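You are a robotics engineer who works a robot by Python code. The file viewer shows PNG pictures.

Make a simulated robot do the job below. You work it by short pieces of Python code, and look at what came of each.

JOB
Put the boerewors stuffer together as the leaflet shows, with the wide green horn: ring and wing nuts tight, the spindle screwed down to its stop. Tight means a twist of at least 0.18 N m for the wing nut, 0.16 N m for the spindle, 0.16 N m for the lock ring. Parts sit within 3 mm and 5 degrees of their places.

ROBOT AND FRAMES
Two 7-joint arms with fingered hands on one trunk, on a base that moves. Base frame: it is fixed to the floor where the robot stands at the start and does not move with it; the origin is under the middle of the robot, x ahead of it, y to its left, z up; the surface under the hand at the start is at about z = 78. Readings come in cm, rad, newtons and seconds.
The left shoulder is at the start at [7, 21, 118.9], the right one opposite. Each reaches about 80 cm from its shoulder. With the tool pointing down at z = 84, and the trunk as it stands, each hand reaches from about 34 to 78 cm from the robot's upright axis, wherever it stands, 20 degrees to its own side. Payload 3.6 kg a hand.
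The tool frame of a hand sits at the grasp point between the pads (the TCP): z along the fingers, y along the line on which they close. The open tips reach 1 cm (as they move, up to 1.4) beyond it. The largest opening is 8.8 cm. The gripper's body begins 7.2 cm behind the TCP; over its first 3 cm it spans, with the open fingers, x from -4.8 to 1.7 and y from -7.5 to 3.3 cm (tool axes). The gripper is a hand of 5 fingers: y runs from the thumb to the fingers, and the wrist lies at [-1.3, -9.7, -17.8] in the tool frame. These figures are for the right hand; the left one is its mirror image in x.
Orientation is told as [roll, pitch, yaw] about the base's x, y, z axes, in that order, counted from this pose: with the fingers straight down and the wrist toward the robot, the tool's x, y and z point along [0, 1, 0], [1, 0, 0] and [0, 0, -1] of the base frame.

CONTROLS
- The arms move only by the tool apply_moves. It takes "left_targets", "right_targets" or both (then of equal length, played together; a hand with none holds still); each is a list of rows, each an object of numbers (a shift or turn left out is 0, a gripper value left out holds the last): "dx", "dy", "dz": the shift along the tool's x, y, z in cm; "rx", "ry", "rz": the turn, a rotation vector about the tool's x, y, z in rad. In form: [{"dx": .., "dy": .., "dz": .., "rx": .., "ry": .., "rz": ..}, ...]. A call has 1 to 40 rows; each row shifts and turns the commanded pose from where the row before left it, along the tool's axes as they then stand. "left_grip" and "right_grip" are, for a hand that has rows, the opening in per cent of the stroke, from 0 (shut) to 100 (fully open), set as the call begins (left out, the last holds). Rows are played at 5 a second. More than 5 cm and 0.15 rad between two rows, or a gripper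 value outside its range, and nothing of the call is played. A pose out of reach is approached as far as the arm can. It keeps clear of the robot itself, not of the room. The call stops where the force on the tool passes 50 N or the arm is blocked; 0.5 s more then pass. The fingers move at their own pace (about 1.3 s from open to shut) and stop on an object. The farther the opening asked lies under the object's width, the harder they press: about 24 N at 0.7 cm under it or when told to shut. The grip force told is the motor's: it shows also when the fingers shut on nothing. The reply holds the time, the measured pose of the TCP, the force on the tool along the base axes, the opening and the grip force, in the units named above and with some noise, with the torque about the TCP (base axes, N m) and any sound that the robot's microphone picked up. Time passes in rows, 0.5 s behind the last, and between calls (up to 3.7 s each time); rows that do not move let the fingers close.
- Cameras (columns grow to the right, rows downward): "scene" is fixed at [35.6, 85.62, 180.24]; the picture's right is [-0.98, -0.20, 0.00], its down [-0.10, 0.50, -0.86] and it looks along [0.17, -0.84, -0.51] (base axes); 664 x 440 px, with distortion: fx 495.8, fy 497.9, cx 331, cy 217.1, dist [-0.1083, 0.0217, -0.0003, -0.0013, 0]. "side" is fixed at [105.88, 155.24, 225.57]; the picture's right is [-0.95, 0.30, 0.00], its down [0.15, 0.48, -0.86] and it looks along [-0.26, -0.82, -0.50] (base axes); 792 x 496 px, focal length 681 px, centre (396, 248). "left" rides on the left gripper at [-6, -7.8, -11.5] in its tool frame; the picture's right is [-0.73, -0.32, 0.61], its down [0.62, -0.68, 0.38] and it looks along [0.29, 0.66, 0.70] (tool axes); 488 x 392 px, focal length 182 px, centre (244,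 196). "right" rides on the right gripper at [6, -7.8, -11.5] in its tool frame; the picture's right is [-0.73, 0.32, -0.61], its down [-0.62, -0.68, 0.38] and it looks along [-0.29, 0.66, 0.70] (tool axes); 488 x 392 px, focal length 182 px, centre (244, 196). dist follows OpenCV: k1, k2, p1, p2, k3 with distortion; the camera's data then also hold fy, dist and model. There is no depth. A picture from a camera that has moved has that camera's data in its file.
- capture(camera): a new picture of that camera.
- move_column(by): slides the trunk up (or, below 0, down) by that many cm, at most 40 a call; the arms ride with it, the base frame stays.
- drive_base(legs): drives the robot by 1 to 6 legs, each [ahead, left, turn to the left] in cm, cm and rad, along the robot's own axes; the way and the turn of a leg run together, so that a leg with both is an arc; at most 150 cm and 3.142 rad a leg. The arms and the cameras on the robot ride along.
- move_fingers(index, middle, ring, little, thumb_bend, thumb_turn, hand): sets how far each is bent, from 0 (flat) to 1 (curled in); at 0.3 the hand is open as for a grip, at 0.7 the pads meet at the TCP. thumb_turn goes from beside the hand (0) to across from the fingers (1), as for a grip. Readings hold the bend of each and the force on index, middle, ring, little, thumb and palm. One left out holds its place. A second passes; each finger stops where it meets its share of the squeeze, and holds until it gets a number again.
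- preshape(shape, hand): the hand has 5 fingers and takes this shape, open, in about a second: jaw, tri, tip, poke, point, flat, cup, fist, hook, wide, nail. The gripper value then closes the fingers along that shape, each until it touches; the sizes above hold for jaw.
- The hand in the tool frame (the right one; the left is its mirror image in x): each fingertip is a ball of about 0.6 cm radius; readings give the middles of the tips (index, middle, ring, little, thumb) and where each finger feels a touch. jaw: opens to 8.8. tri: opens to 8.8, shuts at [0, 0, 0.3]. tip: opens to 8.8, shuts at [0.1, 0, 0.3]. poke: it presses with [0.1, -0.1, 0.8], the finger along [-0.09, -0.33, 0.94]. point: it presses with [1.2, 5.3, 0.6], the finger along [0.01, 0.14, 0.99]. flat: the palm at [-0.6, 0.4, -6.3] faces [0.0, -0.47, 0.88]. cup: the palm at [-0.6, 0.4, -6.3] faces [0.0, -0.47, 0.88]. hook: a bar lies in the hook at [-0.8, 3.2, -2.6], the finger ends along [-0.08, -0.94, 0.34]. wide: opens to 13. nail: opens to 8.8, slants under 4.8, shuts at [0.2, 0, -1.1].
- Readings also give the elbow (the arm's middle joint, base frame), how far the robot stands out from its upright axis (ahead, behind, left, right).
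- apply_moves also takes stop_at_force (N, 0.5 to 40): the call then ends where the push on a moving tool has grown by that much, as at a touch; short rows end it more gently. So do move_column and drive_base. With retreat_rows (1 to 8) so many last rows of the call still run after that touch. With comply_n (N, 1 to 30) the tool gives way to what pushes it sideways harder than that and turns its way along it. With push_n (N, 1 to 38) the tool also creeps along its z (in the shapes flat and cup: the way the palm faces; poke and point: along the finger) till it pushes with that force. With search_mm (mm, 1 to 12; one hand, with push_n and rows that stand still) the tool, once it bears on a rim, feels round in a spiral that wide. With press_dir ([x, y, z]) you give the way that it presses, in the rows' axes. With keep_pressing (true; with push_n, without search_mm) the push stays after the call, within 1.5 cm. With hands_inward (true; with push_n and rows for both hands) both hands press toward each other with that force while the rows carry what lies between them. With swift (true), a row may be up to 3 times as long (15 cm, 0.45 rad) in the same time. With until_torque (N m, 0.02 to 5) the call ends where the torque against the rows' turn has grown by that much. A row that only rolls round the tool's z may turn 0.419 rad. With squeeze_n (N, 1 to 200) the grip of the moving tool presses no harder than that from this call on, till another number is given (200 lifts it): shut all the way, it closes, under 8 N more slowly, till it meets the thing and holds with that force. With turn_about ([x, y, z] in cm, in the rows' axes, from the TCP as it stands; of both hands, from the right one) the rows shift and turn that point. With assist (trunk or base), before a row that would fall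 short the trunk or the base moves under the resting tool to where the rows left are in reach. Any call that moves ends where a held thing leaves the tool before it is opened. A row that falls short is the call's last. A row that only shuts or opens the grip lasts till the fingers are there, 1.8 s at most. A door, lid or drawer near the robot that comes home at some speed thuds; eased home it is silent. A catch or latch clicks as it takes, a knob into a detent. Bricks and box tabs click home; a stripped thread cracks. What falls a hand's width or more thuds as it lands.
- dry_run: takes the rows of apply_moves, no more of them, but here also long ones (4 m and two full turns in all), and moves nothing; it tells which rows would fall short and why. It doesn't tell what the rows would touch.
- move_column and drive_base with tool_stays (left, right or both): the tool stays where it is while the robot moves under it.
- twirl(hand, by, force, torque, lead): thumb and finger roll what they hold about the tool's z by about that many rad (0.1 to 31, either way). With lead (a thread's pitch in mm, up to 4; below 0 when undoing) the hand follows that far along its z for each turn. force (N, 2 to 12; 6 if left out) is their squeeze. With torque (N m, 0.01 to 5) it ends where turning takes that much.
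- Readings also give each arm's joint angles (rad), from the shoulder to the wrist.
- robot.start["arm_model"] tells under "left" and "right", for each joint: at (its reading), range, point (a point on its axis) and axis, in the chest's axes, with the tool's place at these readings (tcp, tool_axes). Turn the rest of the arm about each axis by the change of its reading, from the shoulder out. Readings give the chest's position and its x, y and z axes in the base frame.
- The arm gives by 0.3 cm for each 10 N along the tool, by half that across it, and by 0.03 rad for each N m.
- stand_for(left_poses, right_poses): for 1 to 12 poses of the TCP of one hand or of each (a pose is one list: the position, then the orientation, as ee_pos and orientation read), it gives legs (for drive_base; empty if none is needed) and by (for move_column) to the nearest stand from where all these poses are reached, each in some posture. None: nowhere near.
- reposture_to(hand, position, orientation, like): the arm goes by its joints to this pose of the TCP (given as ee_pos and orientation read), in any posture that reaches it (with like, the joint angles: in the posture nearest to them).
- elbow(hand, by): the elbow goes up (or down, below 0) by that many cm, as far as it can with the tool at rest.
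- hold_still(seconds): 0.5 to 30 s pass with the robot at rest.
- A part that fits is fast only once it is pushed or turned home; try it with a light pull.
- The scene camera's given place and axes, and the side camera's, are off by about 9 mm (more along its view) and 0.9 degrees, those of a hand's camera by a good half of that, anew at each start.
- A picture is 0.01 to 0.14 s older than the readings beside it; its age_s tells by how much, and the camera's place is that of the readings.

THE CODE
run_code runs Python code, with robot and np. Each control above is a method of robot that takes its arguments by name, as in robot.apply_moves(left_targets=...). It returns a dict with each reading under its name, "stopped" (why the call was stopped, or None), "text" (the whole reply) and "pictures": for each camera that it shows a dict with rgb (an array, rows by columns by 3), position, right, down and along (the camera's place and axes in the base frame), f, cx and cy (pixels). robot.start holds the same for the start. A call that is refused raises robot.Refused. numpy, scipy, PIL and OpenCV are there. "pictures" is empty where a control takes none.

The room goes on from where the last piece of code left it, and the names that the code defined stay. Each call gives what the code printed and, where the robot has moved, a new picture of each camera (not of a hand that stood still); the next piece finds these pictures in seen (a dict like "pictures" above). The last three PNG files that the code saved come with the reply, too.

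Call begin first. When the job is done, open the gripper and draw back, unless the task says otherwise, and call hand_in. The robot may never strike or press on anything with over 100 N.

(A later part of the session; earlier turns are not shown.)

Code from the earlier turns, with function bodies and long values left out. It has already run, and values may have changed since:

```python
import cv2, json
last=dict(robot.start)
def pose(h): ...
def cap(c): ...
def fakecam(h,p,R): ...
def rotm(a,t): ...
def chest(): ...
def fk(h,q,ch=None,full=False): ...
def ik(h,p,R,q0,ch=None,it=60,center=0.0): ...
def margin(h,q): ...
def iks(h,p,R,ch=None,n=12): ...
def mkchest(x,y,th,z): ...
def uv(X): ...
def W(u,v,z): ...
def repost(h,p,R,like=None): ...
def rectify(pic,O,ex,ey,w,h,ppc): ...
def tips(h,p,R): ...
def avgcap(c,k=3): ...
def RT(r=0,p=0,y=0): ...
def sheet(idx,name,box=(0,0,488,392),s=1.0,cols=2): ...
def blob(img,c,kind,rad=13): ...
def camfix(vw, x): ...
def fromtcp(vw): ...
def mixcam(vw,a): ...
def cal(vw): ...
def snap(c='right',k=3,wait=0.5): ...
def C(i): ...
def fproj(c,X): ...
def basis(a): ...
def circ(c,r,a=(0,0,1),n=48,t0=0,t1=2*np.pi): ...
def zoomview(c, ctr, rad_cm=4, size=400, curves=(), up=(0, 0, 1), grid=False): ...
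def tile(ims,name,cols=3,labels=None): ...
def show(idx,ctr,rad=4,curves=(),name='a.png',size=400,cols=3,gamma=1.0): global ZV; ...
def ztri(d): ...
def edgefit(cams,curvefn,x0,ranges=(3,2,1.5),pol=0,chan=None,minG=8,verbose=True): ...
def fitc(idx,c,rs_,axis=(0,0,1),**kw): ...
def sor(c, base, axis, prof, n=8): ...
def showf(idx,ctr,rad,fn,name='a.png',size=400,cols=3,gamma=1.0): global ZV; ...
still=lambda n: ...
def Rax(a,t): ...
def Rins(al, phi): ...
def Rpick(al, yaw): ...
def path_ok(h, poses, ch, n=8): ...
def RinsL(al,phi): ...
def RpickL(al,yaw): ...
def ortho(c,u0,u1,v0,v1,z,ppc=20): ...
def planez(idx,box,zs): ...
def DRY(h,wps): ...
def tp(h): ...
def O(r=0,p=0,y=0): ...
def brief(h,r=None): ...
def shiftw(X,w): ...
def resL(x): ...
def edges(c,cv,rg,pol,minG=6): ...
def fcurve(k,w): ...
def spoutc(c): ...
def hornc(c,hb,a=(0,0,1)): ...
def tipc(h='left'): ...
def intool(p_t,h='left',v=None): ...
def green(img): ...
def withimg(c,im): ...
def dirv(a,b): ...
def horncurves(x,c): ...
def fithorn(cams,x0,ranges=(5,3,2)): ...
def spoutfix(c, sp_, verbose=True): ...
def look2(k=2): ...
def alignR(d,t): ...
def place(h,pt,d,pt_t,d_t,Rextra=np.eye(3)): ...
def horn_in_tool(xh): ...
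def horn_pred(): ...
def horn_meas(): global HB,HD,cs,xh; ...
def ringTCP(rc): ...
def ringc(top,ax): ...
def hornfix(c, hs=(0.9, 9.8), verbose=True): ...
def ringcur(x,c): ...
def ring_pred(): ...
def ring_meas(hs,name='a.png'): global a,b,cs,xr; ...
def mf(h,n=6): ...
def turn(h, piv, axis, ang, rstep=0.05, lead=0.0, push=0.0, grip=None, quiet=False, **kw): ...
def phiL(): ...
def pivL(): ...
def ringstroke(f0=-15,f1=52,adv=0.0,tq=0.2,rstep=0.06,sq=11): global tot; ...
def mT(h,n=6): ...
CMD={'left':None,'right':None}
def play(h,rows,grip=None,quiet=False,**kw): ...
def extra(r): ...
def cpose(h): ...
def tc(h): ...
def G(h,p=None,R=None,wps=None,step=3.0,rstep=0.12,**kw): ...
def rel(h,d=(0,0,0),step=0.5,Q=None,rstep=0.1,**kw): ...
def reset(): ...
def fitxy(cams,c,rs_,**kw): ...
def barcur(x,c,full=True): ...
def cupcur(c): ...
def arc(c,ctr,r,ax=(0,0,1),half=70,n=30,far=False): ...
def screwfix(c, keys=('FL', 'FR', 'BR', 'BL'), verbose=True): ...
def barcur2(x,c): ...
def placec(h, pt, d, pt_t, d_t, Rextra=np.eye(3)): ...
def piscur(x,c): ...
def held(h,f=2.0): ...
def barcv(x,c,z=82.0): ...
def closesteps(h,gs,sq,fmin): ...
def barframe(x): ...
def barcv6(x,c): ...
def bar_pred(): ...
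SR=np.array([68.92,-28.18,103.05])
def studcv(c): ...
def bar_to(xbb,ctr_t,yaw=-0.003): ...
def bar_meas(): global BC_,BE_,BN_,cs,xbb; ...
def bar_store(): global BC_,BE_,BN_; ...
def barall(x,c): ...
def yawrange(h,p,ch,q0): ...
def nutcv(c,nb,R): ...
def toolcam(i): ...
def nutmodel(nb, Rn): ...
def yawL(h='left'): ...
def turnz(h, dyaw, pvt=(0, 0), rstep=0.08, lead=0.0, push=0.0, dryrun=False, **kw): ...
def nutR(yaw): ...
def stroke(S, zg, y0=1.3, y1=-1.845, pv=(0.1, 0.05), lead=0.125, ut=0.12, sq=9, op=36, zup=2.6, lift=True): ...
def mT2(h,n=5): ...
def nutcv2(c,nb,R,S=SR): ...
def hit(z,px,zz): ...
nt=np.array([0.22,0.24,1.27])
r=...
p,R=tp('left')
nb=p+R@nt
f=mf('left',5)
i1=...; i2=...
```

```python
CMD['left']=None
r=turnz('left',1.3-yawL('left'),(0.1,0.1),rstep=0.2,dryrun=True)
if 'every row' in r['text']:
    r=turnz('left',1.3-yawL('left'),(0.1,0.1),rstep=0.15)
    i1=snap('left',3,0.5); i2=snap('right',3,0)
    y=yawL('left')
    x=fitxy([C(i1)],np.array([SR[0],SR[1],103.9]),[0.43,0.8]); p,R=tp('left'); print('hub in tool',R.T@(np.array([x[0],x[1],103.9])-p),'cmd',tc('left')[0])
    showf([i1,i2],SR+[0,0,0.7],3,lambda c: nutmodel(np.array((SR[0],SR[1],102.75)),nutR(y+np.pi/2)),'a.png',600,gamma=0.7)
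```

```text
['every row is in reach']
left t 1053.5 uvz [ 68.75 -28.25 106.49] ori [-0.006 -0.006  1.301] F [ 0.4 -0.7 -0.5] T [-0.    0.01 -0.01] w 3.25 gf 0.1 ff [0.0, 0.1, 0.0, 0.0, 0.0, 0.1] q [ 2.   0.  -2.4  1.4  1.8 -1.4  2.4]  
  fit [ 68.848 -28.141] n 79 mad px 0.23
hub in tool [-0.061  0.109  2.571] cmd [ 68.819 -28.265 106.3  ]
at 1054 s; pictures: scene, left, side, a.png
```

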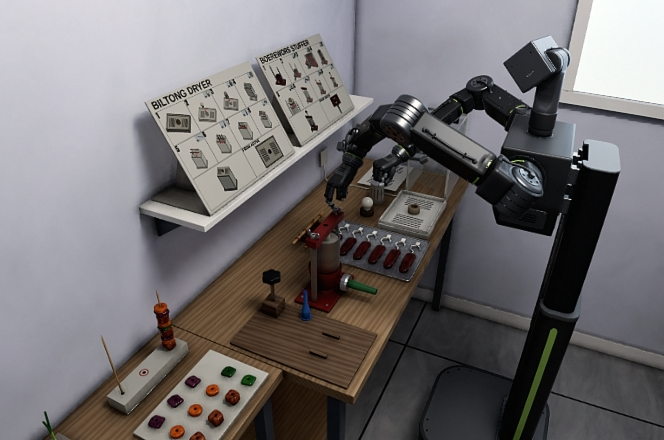

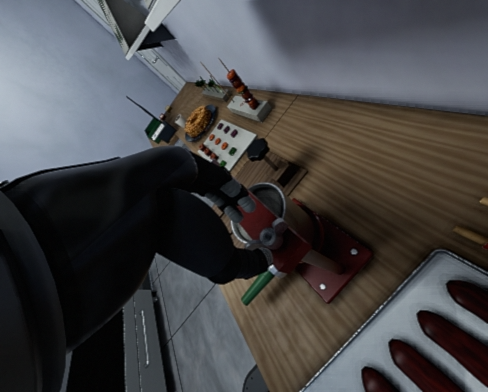

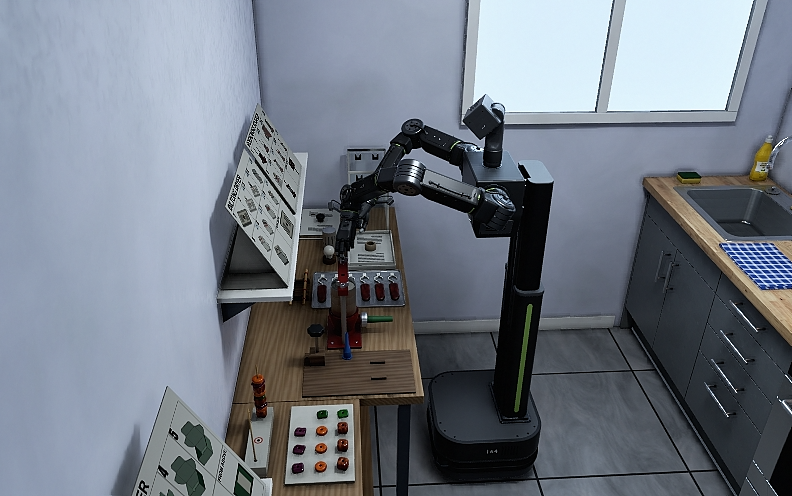

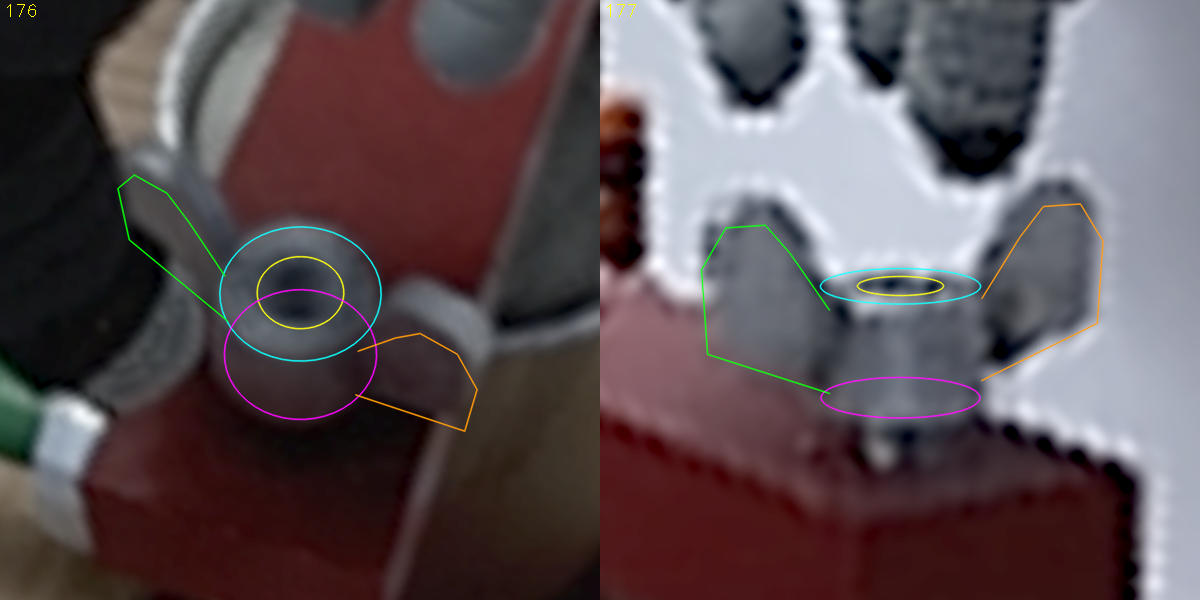

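```python
def stroke2(S,zg,y0=1.3,y1=-1.845,pv=(0.06,0.08),lead=0.125,ut=0.13,sq=10,op=36,zup=2.7,gs=(24,17,12,8,4)):
    h='left'; CMD[h]=None
    if abs(y0-yawL(h))>0.03:
        r=turnz(h,y0-yawL(h),pv,rstep=0.2,grip=op,quiet=True)
        if r['stopped'] or 'out of reach' in r['text']: return 'swing'
    CMD[h]=None
    G(h,(S[0],S[1],tc(h)[0][2]),O(0,0,y0),quiet=True)
    r=G(h,(S[0],S[1],zg),O(0,0,y0),step=0.4,stop_at_force=3,quiet=True)
    if r['stopped']: return 'lower'
    for g in gs:
        play(h,still(3),grip=g,squeeze_n=sq,quiet=True)
        if last[h+'_finger forces'][4]>4.5: break
    print('grip',last[h+'_grip_width'],last[h+'_finger forces'],end=' '); mf(h,3)
    r=turnz(h,y1-y0,pv,rstep=0.1,lead=lead,until_torque=ut,quiet=True)
    print('got',round(r['got'],3),last[h+'_grip_width'],last[h+'_finger forces'],end=' '); mf(h,3)
    if r['stopped'] or 'out of reach' in r['text']: return 'torque'
    play(h,still(4),grip=op,quiet=True)
    r=rel(h,(0,0,zup),step=0.6,stop_at_force=4,quiet=True)
    if r['stopped']: return 'lift'
    return None
nA=0
for k in range(3):
    res=stroke2((68.84,-28.25),103.72-0.06*nA); nA+=1; print('stroke',nA,res)
    if res: break
i1=snap('left',3,0.5); i2=snap('right',3,0)
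showf([175,i2,i1],SR+[0,0,0.3],3,lambda c: [np.array([[SR[0],SR[1],z]]) for z in (102.2,102.7,103.2,103.7)],'b.png',500,gamma=0.7)
```

```text
grip 1.18 [3.5, 1.9, 0.0, 0.0, 6.9, 0.0]    mean F [-0.02 -0.86  0.09] uvz [ 68.73 -28.25 103.76] T [ 0.   -0.02 -0.01]
got -3.146 1.3 [2.4, 3.5, 0.0, 0.0, 4.0, 0.0]    mean F [ 3.97 -1.12 -0.05] uvz [ 68.85 -28.06 103.63] T [-0.02 -0.    0.01]
stroke 1 None
grip 1.29 [1.9, 3.3, 0.1, 0.0, 8.1, 0.1]    mean F [-1.9  -2.61  0.38] uvz [ 68.88 -28.16 103.47] T [-0.01 -0.    0.  ]
got -3.147 1.19 [2.9, 4.6, 0.0, 0.1, 4.6, 0.0]    mean F [ 0.97 -1.36 -0.12] uvz [ 68.95 -28.02 103.55] T [0.02 0.01 0.  ]
stroke 2 None
left t 1110.0 uvz [ 68.86 -28.14 103.33] ori [-0.004  0.005  1.299] F [ 0.  -0.1  1.4] T [-0.03  0.02  0.  ] w 1.41 gf 0.0 ff [0.2, 0.0, 0.1, 0.0, 1.6, 0.0] q [ 2.   0.  -2.5  1.3  1.8 -1.4  2.4] STOP stopped in row 2 (left hand): the held thing left the tool; the commanded pose is now the measured one
grip 1.32 [1.4, 1.9, 0.1, 0.1, 5.2, 0.0]    mean F [-1.41 -1.42  0.89] uvz [ 68.9  -28.22 103.34] T [-0.   -0.03  0.04]
got -3.153 1.11 [2.9, 2.8, 0.0, 0.0, 4.6, 0.0]    mean F [ 2.3  -2.03  1.71] uvz [ 68.85 -27.99 103.2 ] T [0.01 0.02 0.03]
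stroke 3 None
at 1126 s; pictures: scene, left, side, b.png
```

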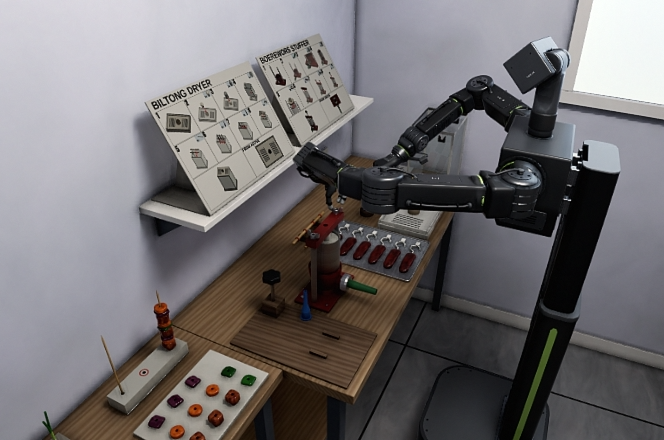

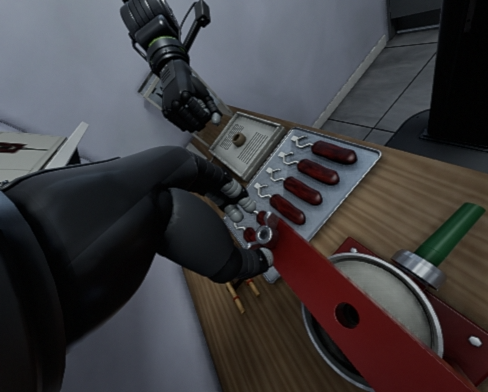

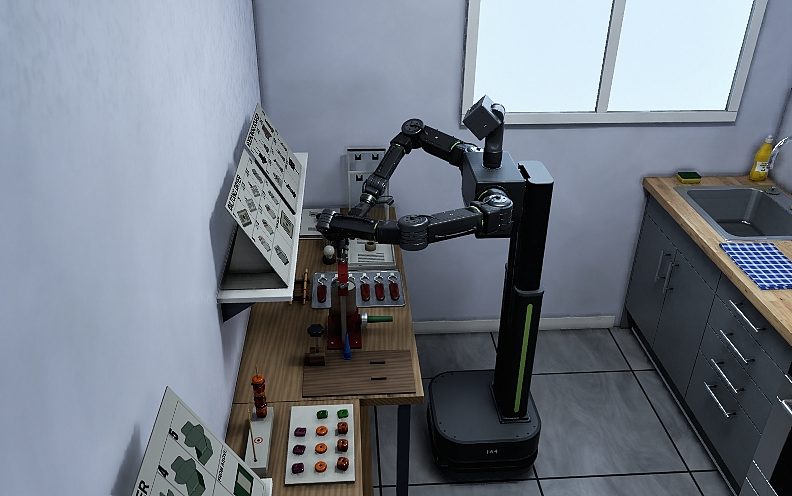

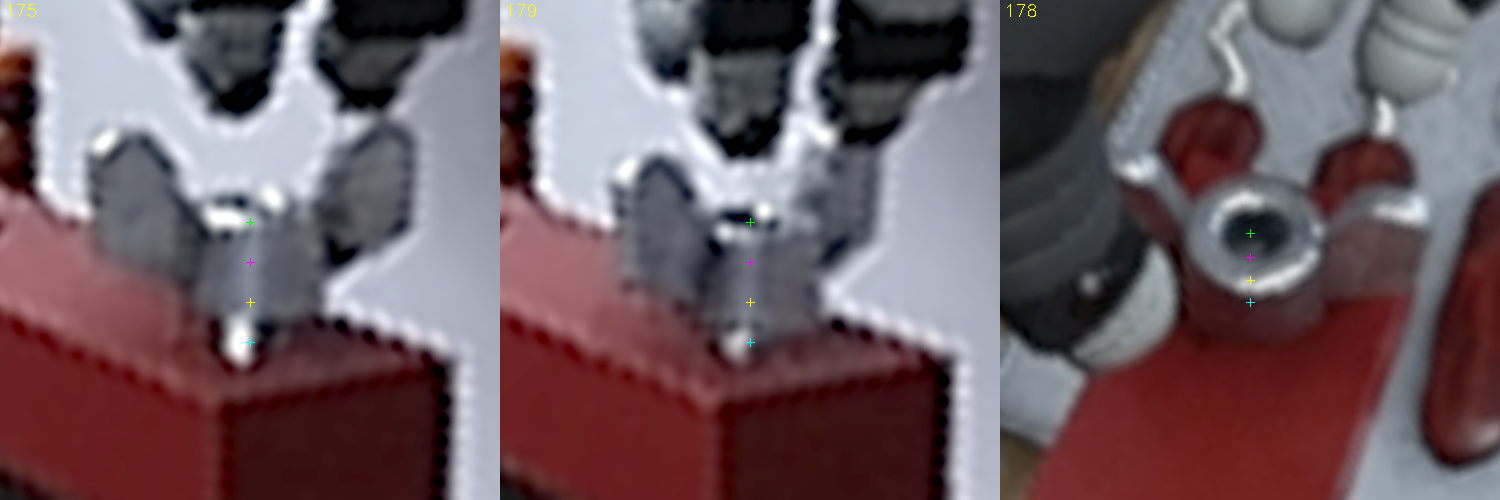

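```python
rel('left',(0,0,0.3),quiet=True)
for k in range(4):
    res=stroke2((68.78,-28.3),103.55-0.03*k,zup=2.9); nA+=1; print('stroke',nA,res)
    if res: break
i1=snap('left',3,0.5); i2=snap('right',3,0)
showf([175,i2,i1],SR+[0,0,0.3],3,lambda c: [np.array([[SR[0],SR[1],z]]) for z in (102.2,102.7,103.2,103.7)],'b.png',500,gamma=0.7)
```

```text
grip 1.28 [3.2, 4.7, 0.0, 0.0, 7.5, 0.1]    mean F [-1.69  0.11  0.71] uvz [ 69.02 -28.23 103.43] T [0.01 0.01 0.  ]
got -3.147 1.14 [1.1, 1.6, 0.1, 0.0, 4.2, 0.1]    mean F [1.03 1.4  0.34] uvz [ 68.85 -28.11 103.45] T [-0.02 -0.04 -0.01]
stroke 4 None
grip 1.33 [4.1, 3.1, 0.1, 0.0, 6.3, 0.0]    mean F [-1.43  0.52  1.46] uvz [ 68.84 -28.37 103.45] T [0.09 0.01 0.04]
got -3.153 1.37 [3.9, 2.4, 0.1, 0.0, 8.3, 0.0]    mean F [3.19 1.91 0.49] uvz [ 68.75 -28.16 103.42] T [0.01 0.   0.  ]
stroke 5 None
grip 1.17 [3.6, 4.1, 0.1, 0.1, 5.7, 0.2]    mean F [-1.38  1.34  0.06] uvz [ 68.89 -28.16 103.48] T [0.02 0.   0.03]
got -3.149 0.95 [4.6, 5.9, 0.0, 0.0, 8.1, 0.0]    mean F [ 4.63 -0.56  0.03] uvz [ 68.78 -28.06 103.49] T [-0.01 -0.01  0.05]
stroke 6 None
grip 1.43 [4.0, 5.3, 0.0, 0.1, 6.7, 0.0]    mean F [-1.1   1.6  -0.15] uvz [ 68.66 -28.21 103.36] T [ 0.05 -0.02  0.01]
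got -3.153 1.19 [2.0, 3.4, 0.0, 0.0, 6.2, 0.1]    mean F [2.34 1.72 1.36] uvz [ 68.82 -28.12 103.44] T [0.01 0.   0.  ]
stroke 7 None
at 1222 s; pictures: scene, left, side, b.png
```

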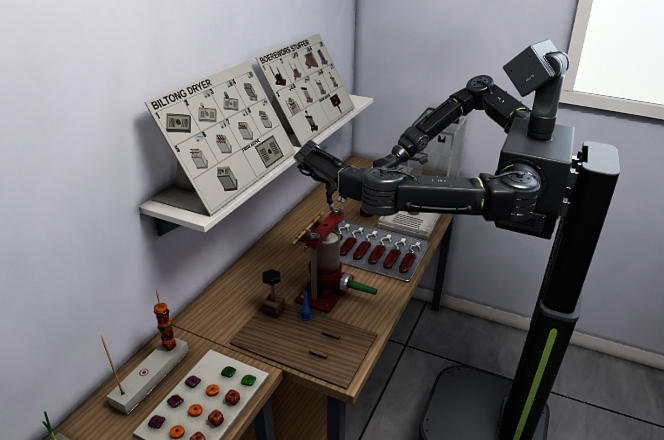

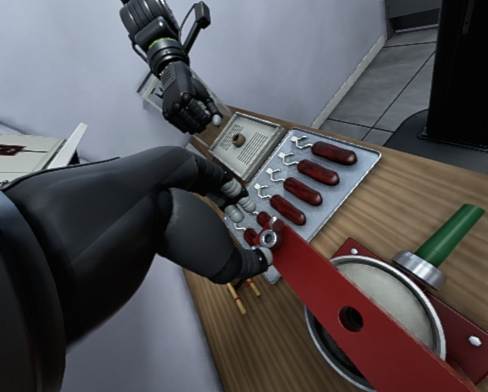

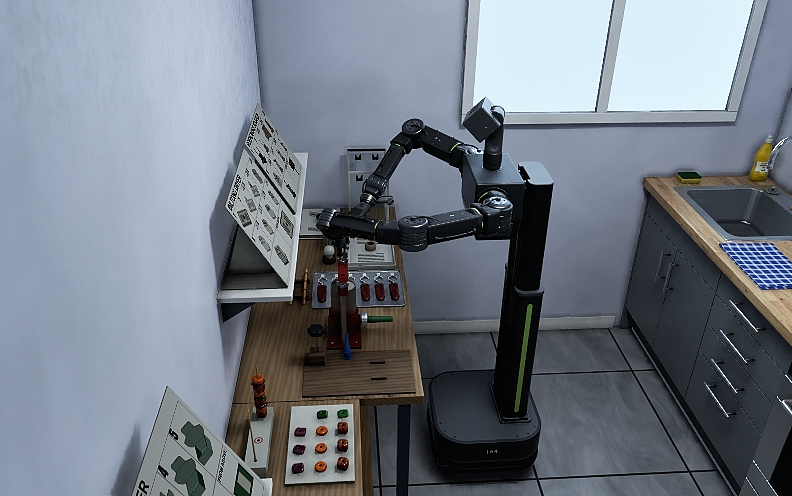

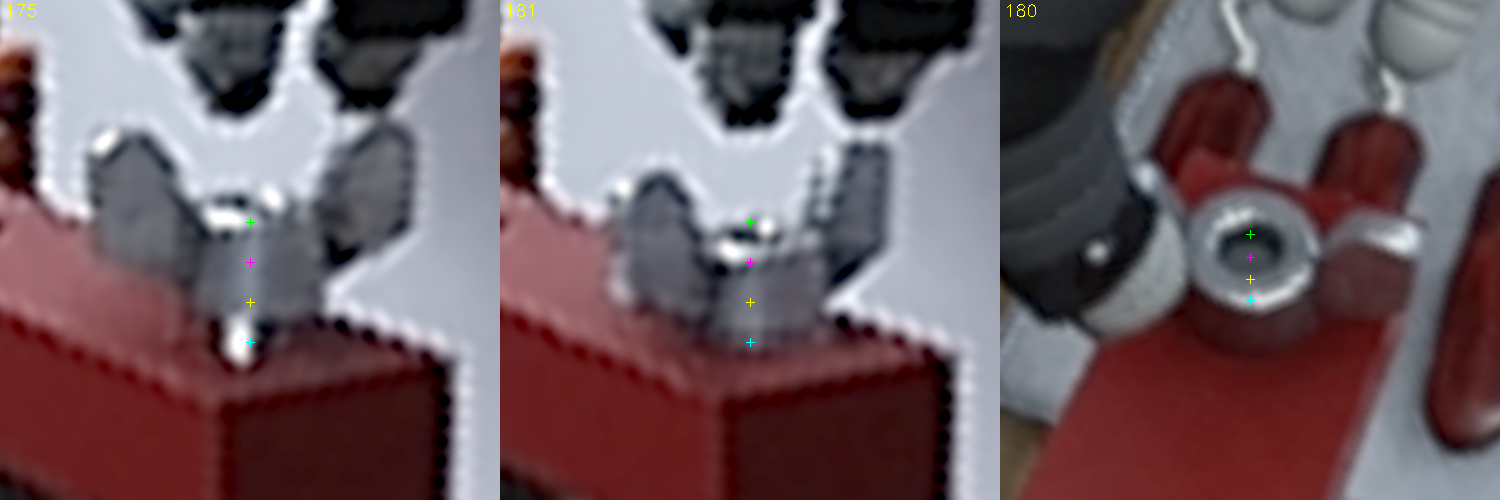

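```python
res=stroke2((68.78,-28.28),103.47,zup=2.9,ut=0.12); nA+=1; print('stroke',nA,res)
i1=snap('left',3,0.5); i2=snap('right',3,0)
y=yawL('left'); print(y)
showf([i1,i2],SR+[0,0,0.3],3,lambda c: nutmodel(np.array((SR[0],SR[1],102.22)),nutR(y+np.pi/2+0.6)),'b.png',500,gamma=0.7)
```

```text
grip 1.04 [4.9, 2.5, 0.0, 0.0, 9.3, 0.0]    mean F [-0.1  -2.41  0.76] uvz [ 68.69 -28.15 103.35] T [0.01 0.   0.  ]
left t 1242.3 uvz [ 68.89 -27.87 103.43] ori [ 0.003 -0.011 -1.837] F [ 3.2 -1.  -0.6] T [-0.   -0.04  0.1 ] w 1.09 gf 10.3 ff [7.4, 5.0, 0.0, 0.1, 8.8, 0.0] q [ 1.6  0.5 -1.7  1.1  2.3 -1.3 -1.4] STOP stopped in row 32 (left hand): the torque grew by the amount asked; the commanded pose is now the measured one
got -3.136 1.09 [7.4, 5.0, 0.0, 0.1, 8.8, 0.0]    mean F [ 3.53 -0.84 -0.06] uvz [ 68.88 -27.89 103.43] T [-0.01  0.01  0.08]
stroke 8 torque
-1.8370000000000004
at 1243 s; pictures: scene, left, side, b.png
```

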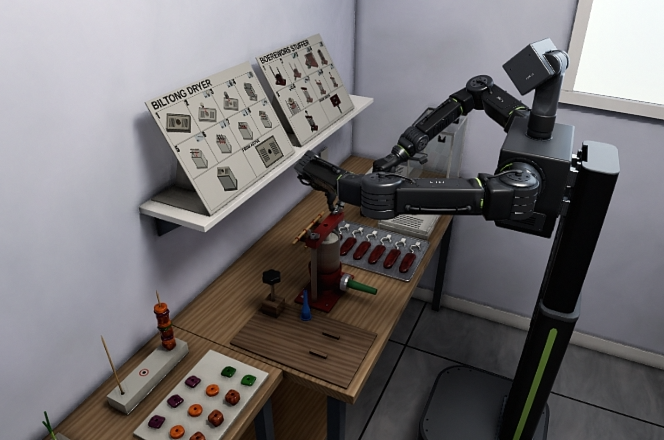

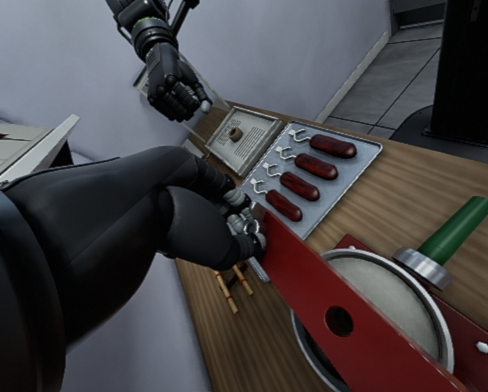

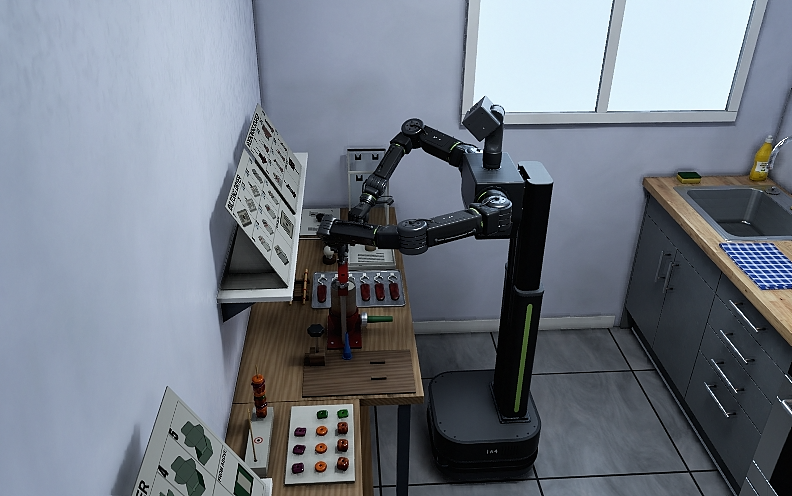

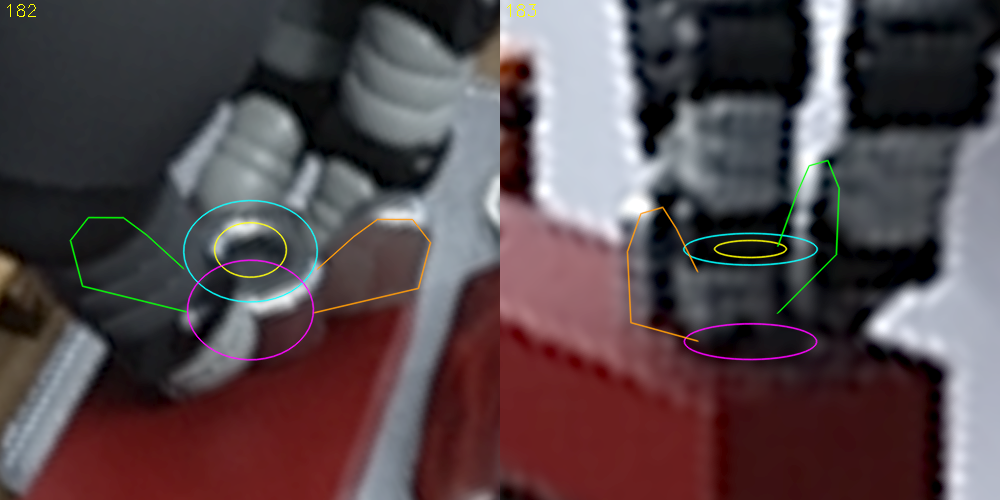

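```python
h='left'
play(h,still(4),grip=40,quiet=True)
rel(h,(0,0,2.9),step=0.6,stop_at_force=4,quiet=True)
CMD[h]=None
r=turnz(h,1.34-yawL(h),(0.06,0.08),rstep=0.2,quiet=True)
CMD[h]=None
G(h,(68.76,-28.26,tc(h)[0][2]),O(0,0,1.34))
r=G(h,(68.76,-28.26,103.45),O(0,0,1.34),step=0.4,stop_at_force=3)
if not r['stopped']:
    closesteps(h,(30,22,18,14,10,6),20,12)
    mT2(h)
    for k in range(9):
        r=turnz('left',-0.08,(0.03,0.05),rstep=0.04,quiet=True)
        T,F=mT2('left',4)
        if T[2]>0.2 or r['stopped'] or np.linalg.norm(F)>15: break
i1=snap('left',3,0); i2=snap('right',3,0)
showf([i1,i2],SR+[0,0,0.3],3,lambda c: nutmodel(np.array((SR[0],SR[1],102.22)),nutR(yawL('left')-0.85))+tipc(),'a.png',500,gamma=0.7)
```

```text
left t 1252.7 uvz [ 68.79 -28.35 106.46] ori [-0.     0.004  1.343] F [ 0.3 -0.5 -0.3] T [-0.05  0.01 -0.01] w 3.53 gf 0.1 ff [0.0, 0.0, 0.0, 0.0, 0.1, 0.1] q [ 2.1 -0.  -2.4  1.3  1.9 -1.4  2.4]  
left t 1254.8 uvz [ 68.91 -28.19 103.28] ori [-0.     0.004  1.343] F [ 0.6 -0.6  0.2] T [ 0.   -0.01  0.  ] w 3.53 gf 0.0 ff [0.0, 0.0, 0.0, 0.1, 0.0, 0.0] q [ 2.  -0.  -2.5  1.3  1.9 -1.4  2.4]  
30 w 2.56 gf 0.0 [0.1, 0.0, 0.1, 0.0, 0.0, 0.1] None
22 w 1.82 gf 0.0 [0.0, 0.0, 0.1, 0.1, 0.0, 0.1] None
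18 w 1.46 gf 0.0 [0.0, 0.0, 0.0, 0.0, 0.1, 0.0] None
14 w 1.48 gf 9.4 [2.5, 2.6, 0.0, 0.0, 6.9, 0.1] [[-0.71, 0.76, 0.25], [0.45, 0.85, 0.43], None, None, [-0.03, -0.68, 0.19]]
10 w 1.14 gf 9.3 [4.5, 6.1, 0.0, 0.0, 9.6, 0.1] [[-0.68, 0.8, 0.31], [0.47, 0.69, 0.58], None, None, [0.0, -0.57, 0.14]]
6 w 0.9 gf 14.6 [7.0, 8.2, 0.0, 0.1, 14.8, 0.1] [[-0.84, 0.8, 0.3], [0.45, 0.71, 0.73], None, None, [0.01, -0.71, 0.26]]
yaw 1.342 T [0.034 0.014 0.09 ] sd 0.014 F [-4.1 -1.5  0.7] w 0.94 [6.1, 7.0, 0.0, 0.0, 13.3, 0.1]
yaw 1.266 T [0.016 0.019 0.11 ] sd 0.016 F [-1.8 -2.5 -0.3] w 0.92 [7.0, 8.2, 0.0, 0.0, 16.0, 0.0]
yaw 1.185 T [-0.002  0.018  0.078] sd 0.033 F [-4.6 -0.3 -0. ] w 0.88 [5.8, 2.3, 0.1, 0.1, 10.8, 0.1]
yaw 1.104 T [ 0.023  0.023 -0.01 ] sd 0.012 F [-7.6  0.7 -0.2] w 0.91 [6.6, 4.4, 0.0, 0.0, 11.9, 0.0]
yaw 1.023 T [0.003 0.029 0.012] sd 0.029 F [-6.4  0.3  1. ] w 0.88 [8.7, 1.4, 0.0, 0.0, 12.7, 0.0]
yaw 0.944 T [0.021 0.02  0.1  ] sd 0.014 F [-6.9  1.4  1. ] w 0.86 [10.0, 2.7, 0.1, 0.0, 13.5, 0.1]
yaw 0.866 T [0.027 0.068 0.15 ] sd 0.029 F [-8.4  2.7  1. ] w 0.87 [10.5, 5.1, 0.1, 0.0, 13.5, 0.1]
yaw 0.789 T [0.009 0.015 0.16 ] sd 0.012 F [-7.   2.4 -0.4] w 0.88 [10.4, 1.5, 0.0, 0.0, 11.8, 0.0]
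yaw 0.705 T [0.021 0.031 0.182] sd 0.015 F [-7.8  2.2  1.2] w 0.86 [10.5, 2.4, 0.1, 0.1, 12.9, 0.0]
yaw 0.630 T [0.027 0.004 0.185] sd 0.005 F [-6.2  3.9  1.4] w 0.9 [11.9, 1.4, 0.0, 0.0, 12.5, 0.0]
at 1292 s; pictures: scene, left, side, a.png
```

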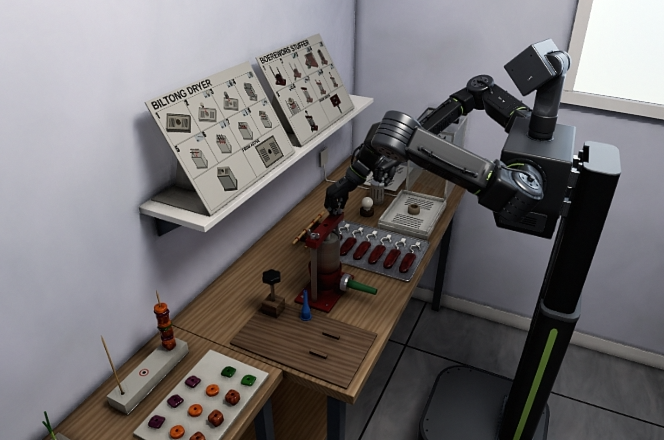

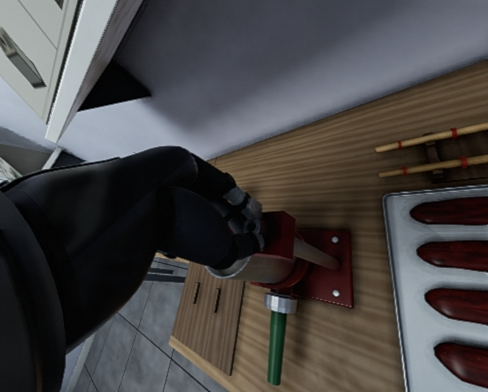

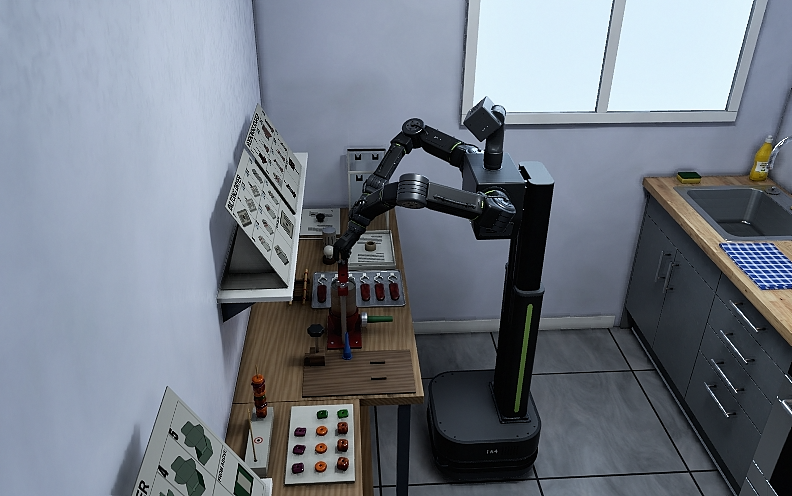

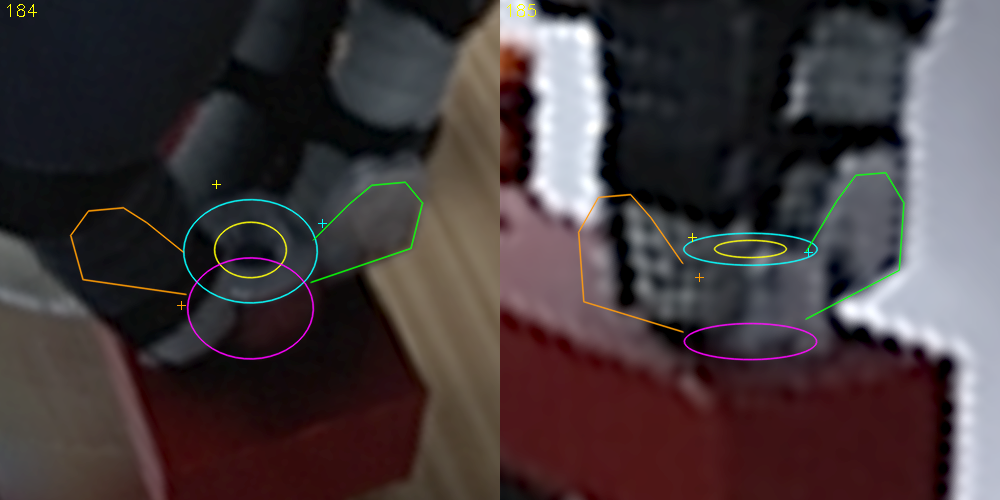

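```python
rel(h,(-0.1,0.05,0.03),quiet=True); mT2(h,4)
for k in range(12):
    r=turnz('left',-0.055,(0.03,0.05),rstep=0.028,quiet=True); extra(r)
    T,F=mT2('left',5)
    if T[2]>0.265 or r['stopped'] or np.linalg.norm(F)>18: break
i1=snap('left',3,0); i2=snap('right',3,0)
showf([i1,i2],SR+[0,0,0.3],3,lambda c: nutmodel(np.array((SR[0],SR[1],102.22)),nutR(yawL('left')-0.85))+tipc(),'a.png',500,gamma=0.7)
```

```text
yaw 0.626 T [0.007 0.002 0.19 ] sd 0.012 F [-5.   2.   0.5] w 0.92 [10.3, 1.7, 0.0, 0.0, 11.8, 0.0]
yaw 0.575 T [0.006 0.01  0.212] sd 0.015 F [-3.9  1.7 -0.7] w 0.88 [11.9, 1.8, 0.1, 0.0, 13.9, 0.0]
yaw 0.517 T [0.039 0.034 0.206] sd 0.019 F [-3.3  3.1 -0.8] w 0.91 [11.8, 2.7, 0.1, 0.1, 13.0, 0.0]
yaw 0.464 T [0.026 0.037 0.216] sd 0.022 F [-4.7  3.1 -0.7] w 0.91 [12.1, 3.2, 0.1, 0.0, 14.8, 0.1]
yaw 0.410 T [0.034 0.031 0.234] sd 0.026 F [-5.7  2.5 -1.2] w 0.87 [12.6, 2.5, 0.0, 0.1, 15.0, 0.0]
yaw 0.354 T [0.036 0.003 0.266] sd 0.029 F [-2.5  2.1 -1. ] w 0.87 [12.0, 3.7, 0.0, 0.0, 16.2, 0.0]
at 1311 s; pictures: scene, left, side, a.png
```

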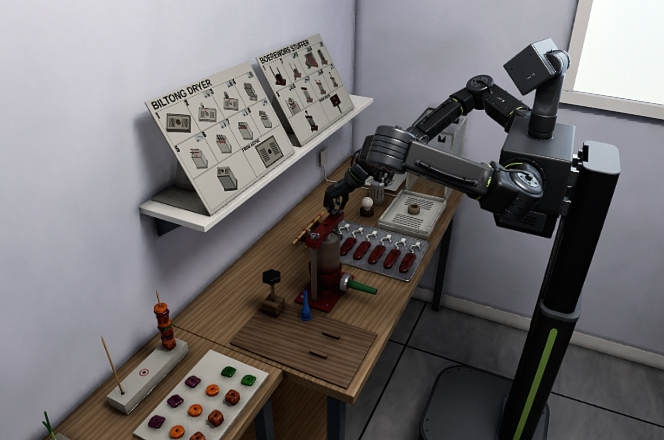

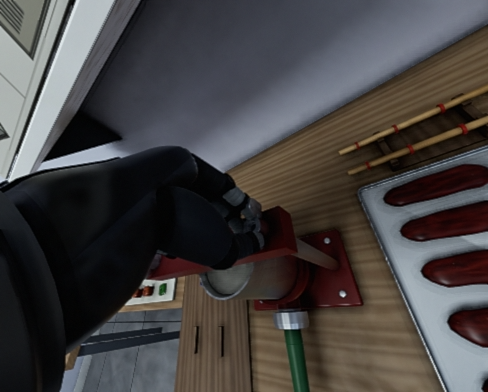

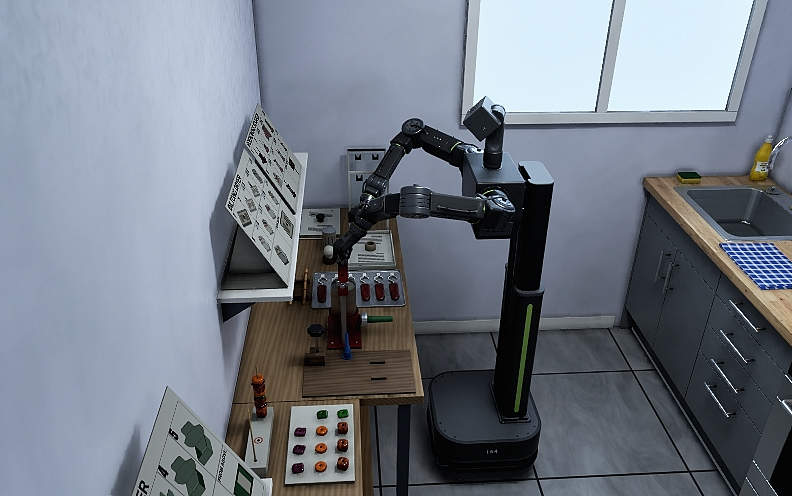

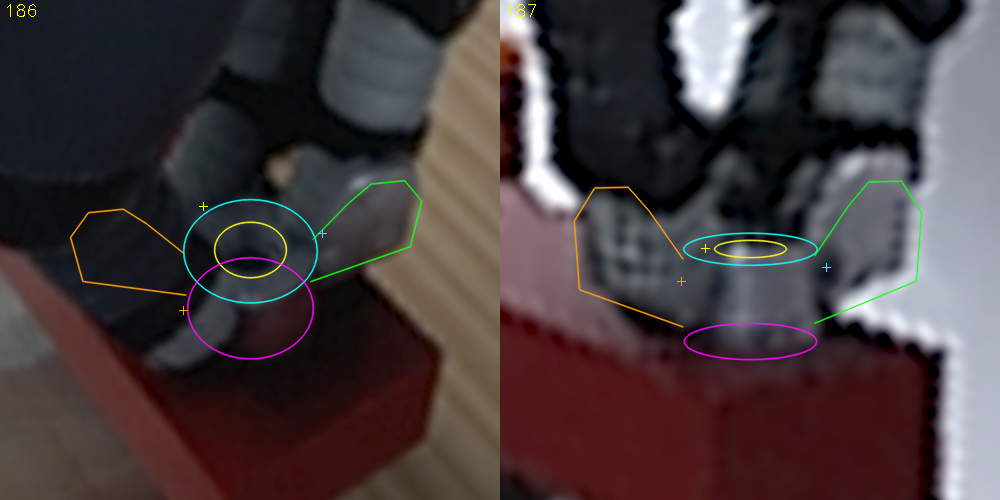

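```python
r=turnz('left',-0.05,(0.03,0.05),rstep=0.025,quiet=True); extra(r); T,F=mT2('left',6)
r=play('left',still(3),grip=18,squeeze_n=9,quiet=True)
r=rel('left',(0,0,0.15),quiet=True)
r=play('left',still(4),grip=38)
r=rel('left',(0,0,4.5),step=0.6,stop_at_force=4)
mT2('left',5)
i1=snap('left',3,0); i2=snap('right',3,0)
showf([i1,i2],SR+[0,0,0.3],3,lambda c: nutmodel(np.array((SR[0],SR[1],102.22)),nutR(yawL('left')-0.8)),'a.png',500,gamma=0.7)
```

```text
yaw 0.303 T [0.011 0.016 0.238] sd 0.018 F [-3.1  2.1 -0.5] w 0.9 [9.0, 6.9, 0.1, 0.1, 14.3, 0.1]
left t 1319.9 uvz [ 68.7  -28.11 103.46] ori [0.001 0.007 0.291] F [0.2 0.3 0. ] T [ 0.04 -0.01  0.  ] w 3.39 gf 0.1 ff [0.0, 0.0, 0.0, 0.0, 0.0, 0.1] q [ 2.   0.4 -2.2  1.8  1.1 -1.1  1.8]  
left t 1322.2 uvz [ 68.58 -28.04 108.15] ori [0.001 0.007 0.291] F [ 0.3 -0.1 -0.6] T [ 0.01  0.   -0.03] w 3.39 gf 0.0 ff [0.0, 0.0, 0.0, 0.0, 0.1, 0.0] q [ 2.   0.4 -2.2  1.8  1.2 -1.1  1.7]  
yaw 0.291 T [-0.004 -0.009 -0.01 ] sd 0.006 F [ 0.2  0.  -0. ] w 3.39 [0.1, 0.0, 0.0, 0.1, 0.0, 0.1]
at 1325 s; pictures: scene, left, side, a.png
```

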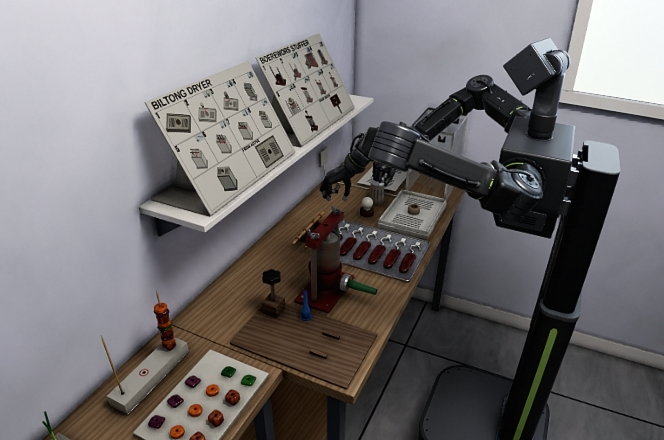

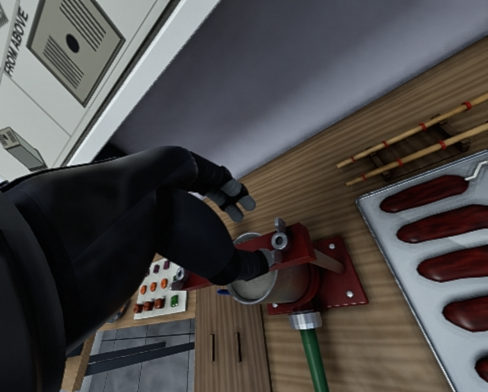

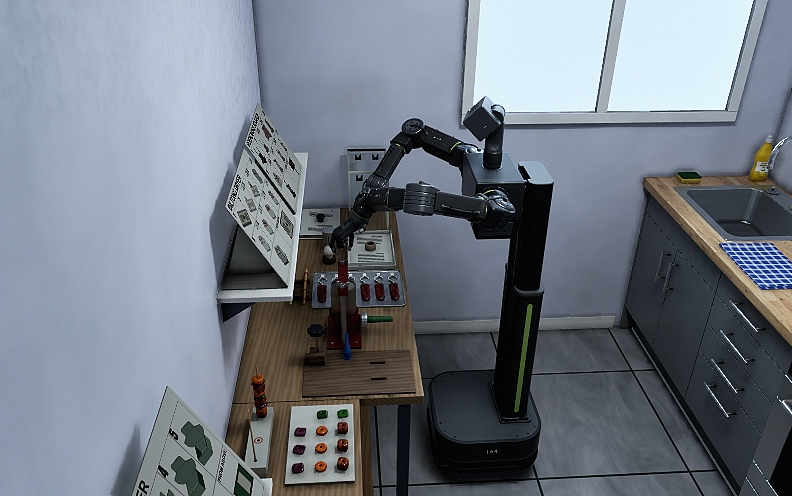

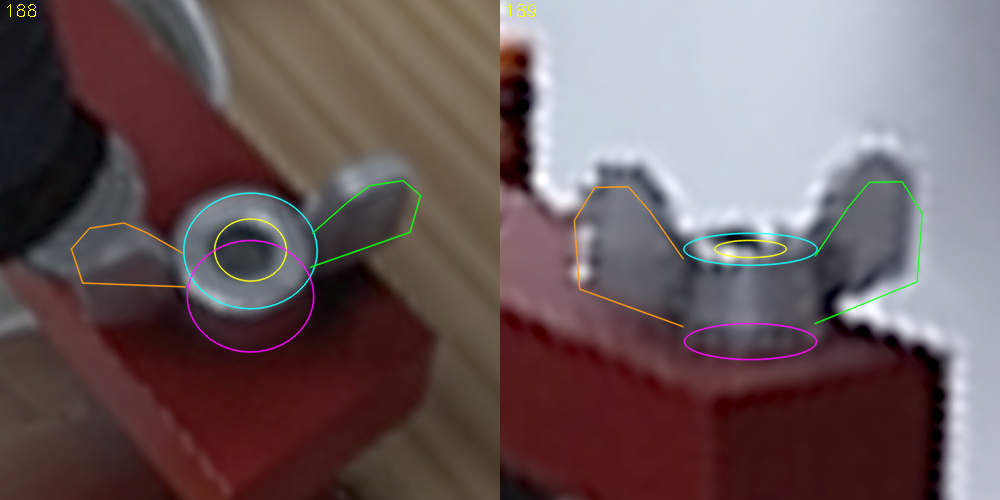

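```python
CMD['left']=None
wps=[((67,-20,110),O(0,0,0.3)),((67,-6,110),O(0,0,0.3)),((70,0,102),O(0,0,0.3))]
r=DRY('left',wps)
if 'every row' in r['text']:
    G('left',wps=wps,grip=80)
    i1=snap('left',3,0.5)
    G('left',(77.9,-4.3,98),O(0,0,0.3),step=2)
    i2=snap('left',3,0.5)
    K=np.array([77.93,-4.27,92.13])
    showf([i1,i2],K-[0,0,4],9,lambda c:[circ(K,2.7),circ(K-[0,0,1.3],2.7)]+sor(c,K,(0,0,1),[(-12,0.5),(-1.3,0.5)]),'a.png',700,gamma=0.6)
```

```text
8 rows: ['every row is in reach']
left t 1328.3 uvz [ 70.06  -0.12 101.94] ori [ 0.    -0.002  0.298] F [-0.4  0.2  0.7] T [0.   0.   0.01] w 6.95 gf 0.1 ff [0.0, 0.0, 0.1, 0.1, 0.0, 0.0] q [ 1.8  1.1 -2.1  1.6  1.1 -0.9  1.1]  
left t 1330.4 uvz [78.11 -4.43 98.14] ori [0.    0.    0.298] F [ 0.2 -0.5 -0.3] T [ 0.   -0.02  0.  ] w 6.95 gf 0.0 ff [0.0, 0.0, 0.0, 0.1, 0.0, 0.1] q [ 1.7  0.8 -2.1  1.2  1.2 -0.8  1.1]
at 1331 s; pictures: scene, left, side, a.png
```

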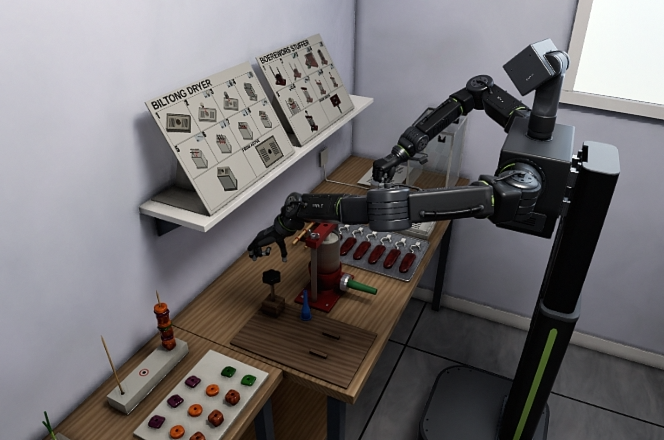

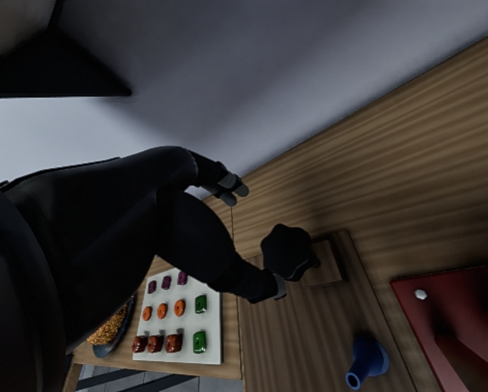

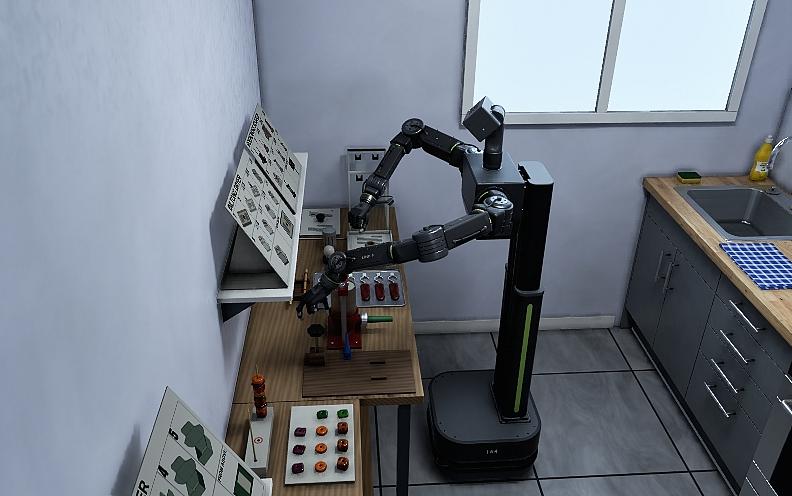

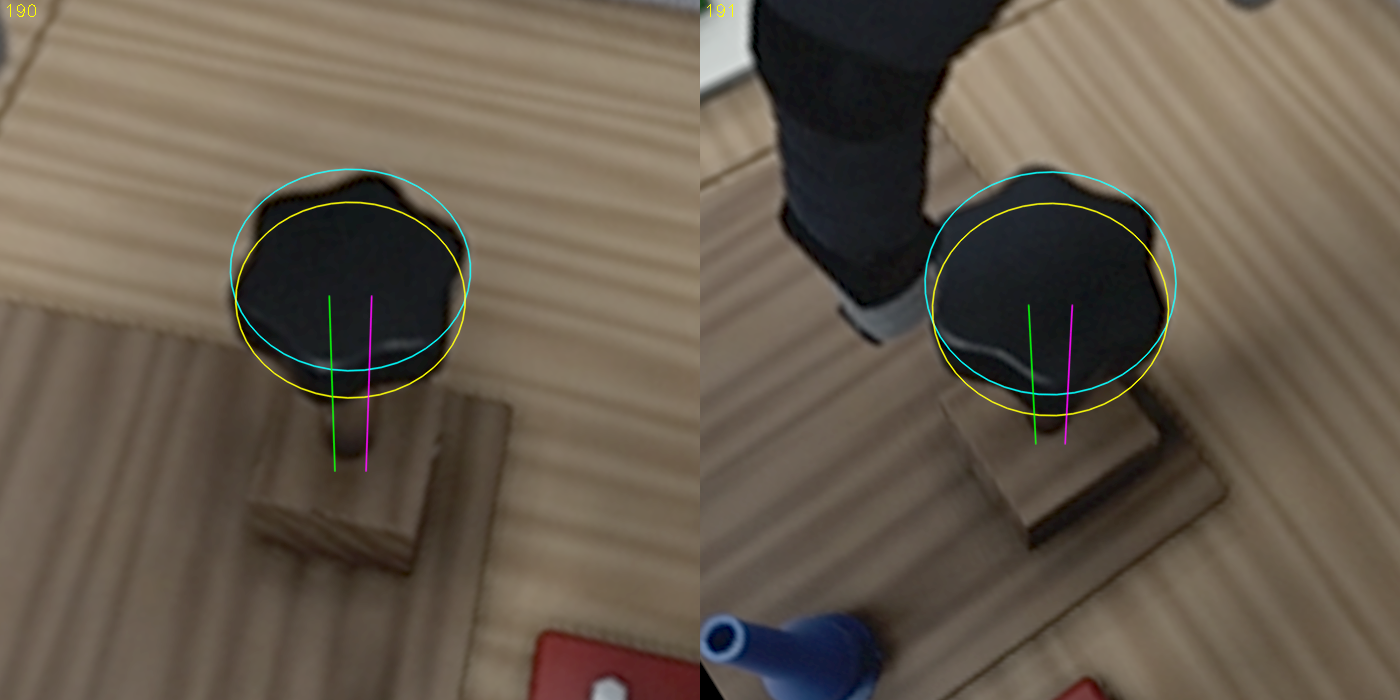

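```python
ims=[]
for i in (i1,i2):
    im=rectify(C(i),K+[4,4,0],np.array([0,-1.,0]),np.array([-1.,0,0]),8,8,70)
    im=(255*(im/255.)**0.45).astype('u1')
    for r_ in (2.0,2.3,2.7): cv2.circle(im,(280,280),int(r_*70),(0,255,255),1)
    ims.append(im)
tile(ims,'a.png',2)
sc=np.mean([robot.capture(camera='scene')['pictures']['scene']['rgb'] for k in range(6)],0).astype('u1')
sd=np.mean([robot.capture(camera='side')['pictures']['side']['rgb'] for k in range(6)],0).astype('u1')
a=cv2.resize(sc[260:325,245:310],(650,650),interpolation=cv2.INTER_CUBIC); b=cv2.resize(sd[315:380,285:350],(650,650),interpolation=cv2.INTER_CUBIC)
tile([(255*(x/255.)**0.55).astype('u1') for x in (a,b)],'b.png',2)
```

```text
at 1331 s; pictures: a.png, b.png
```

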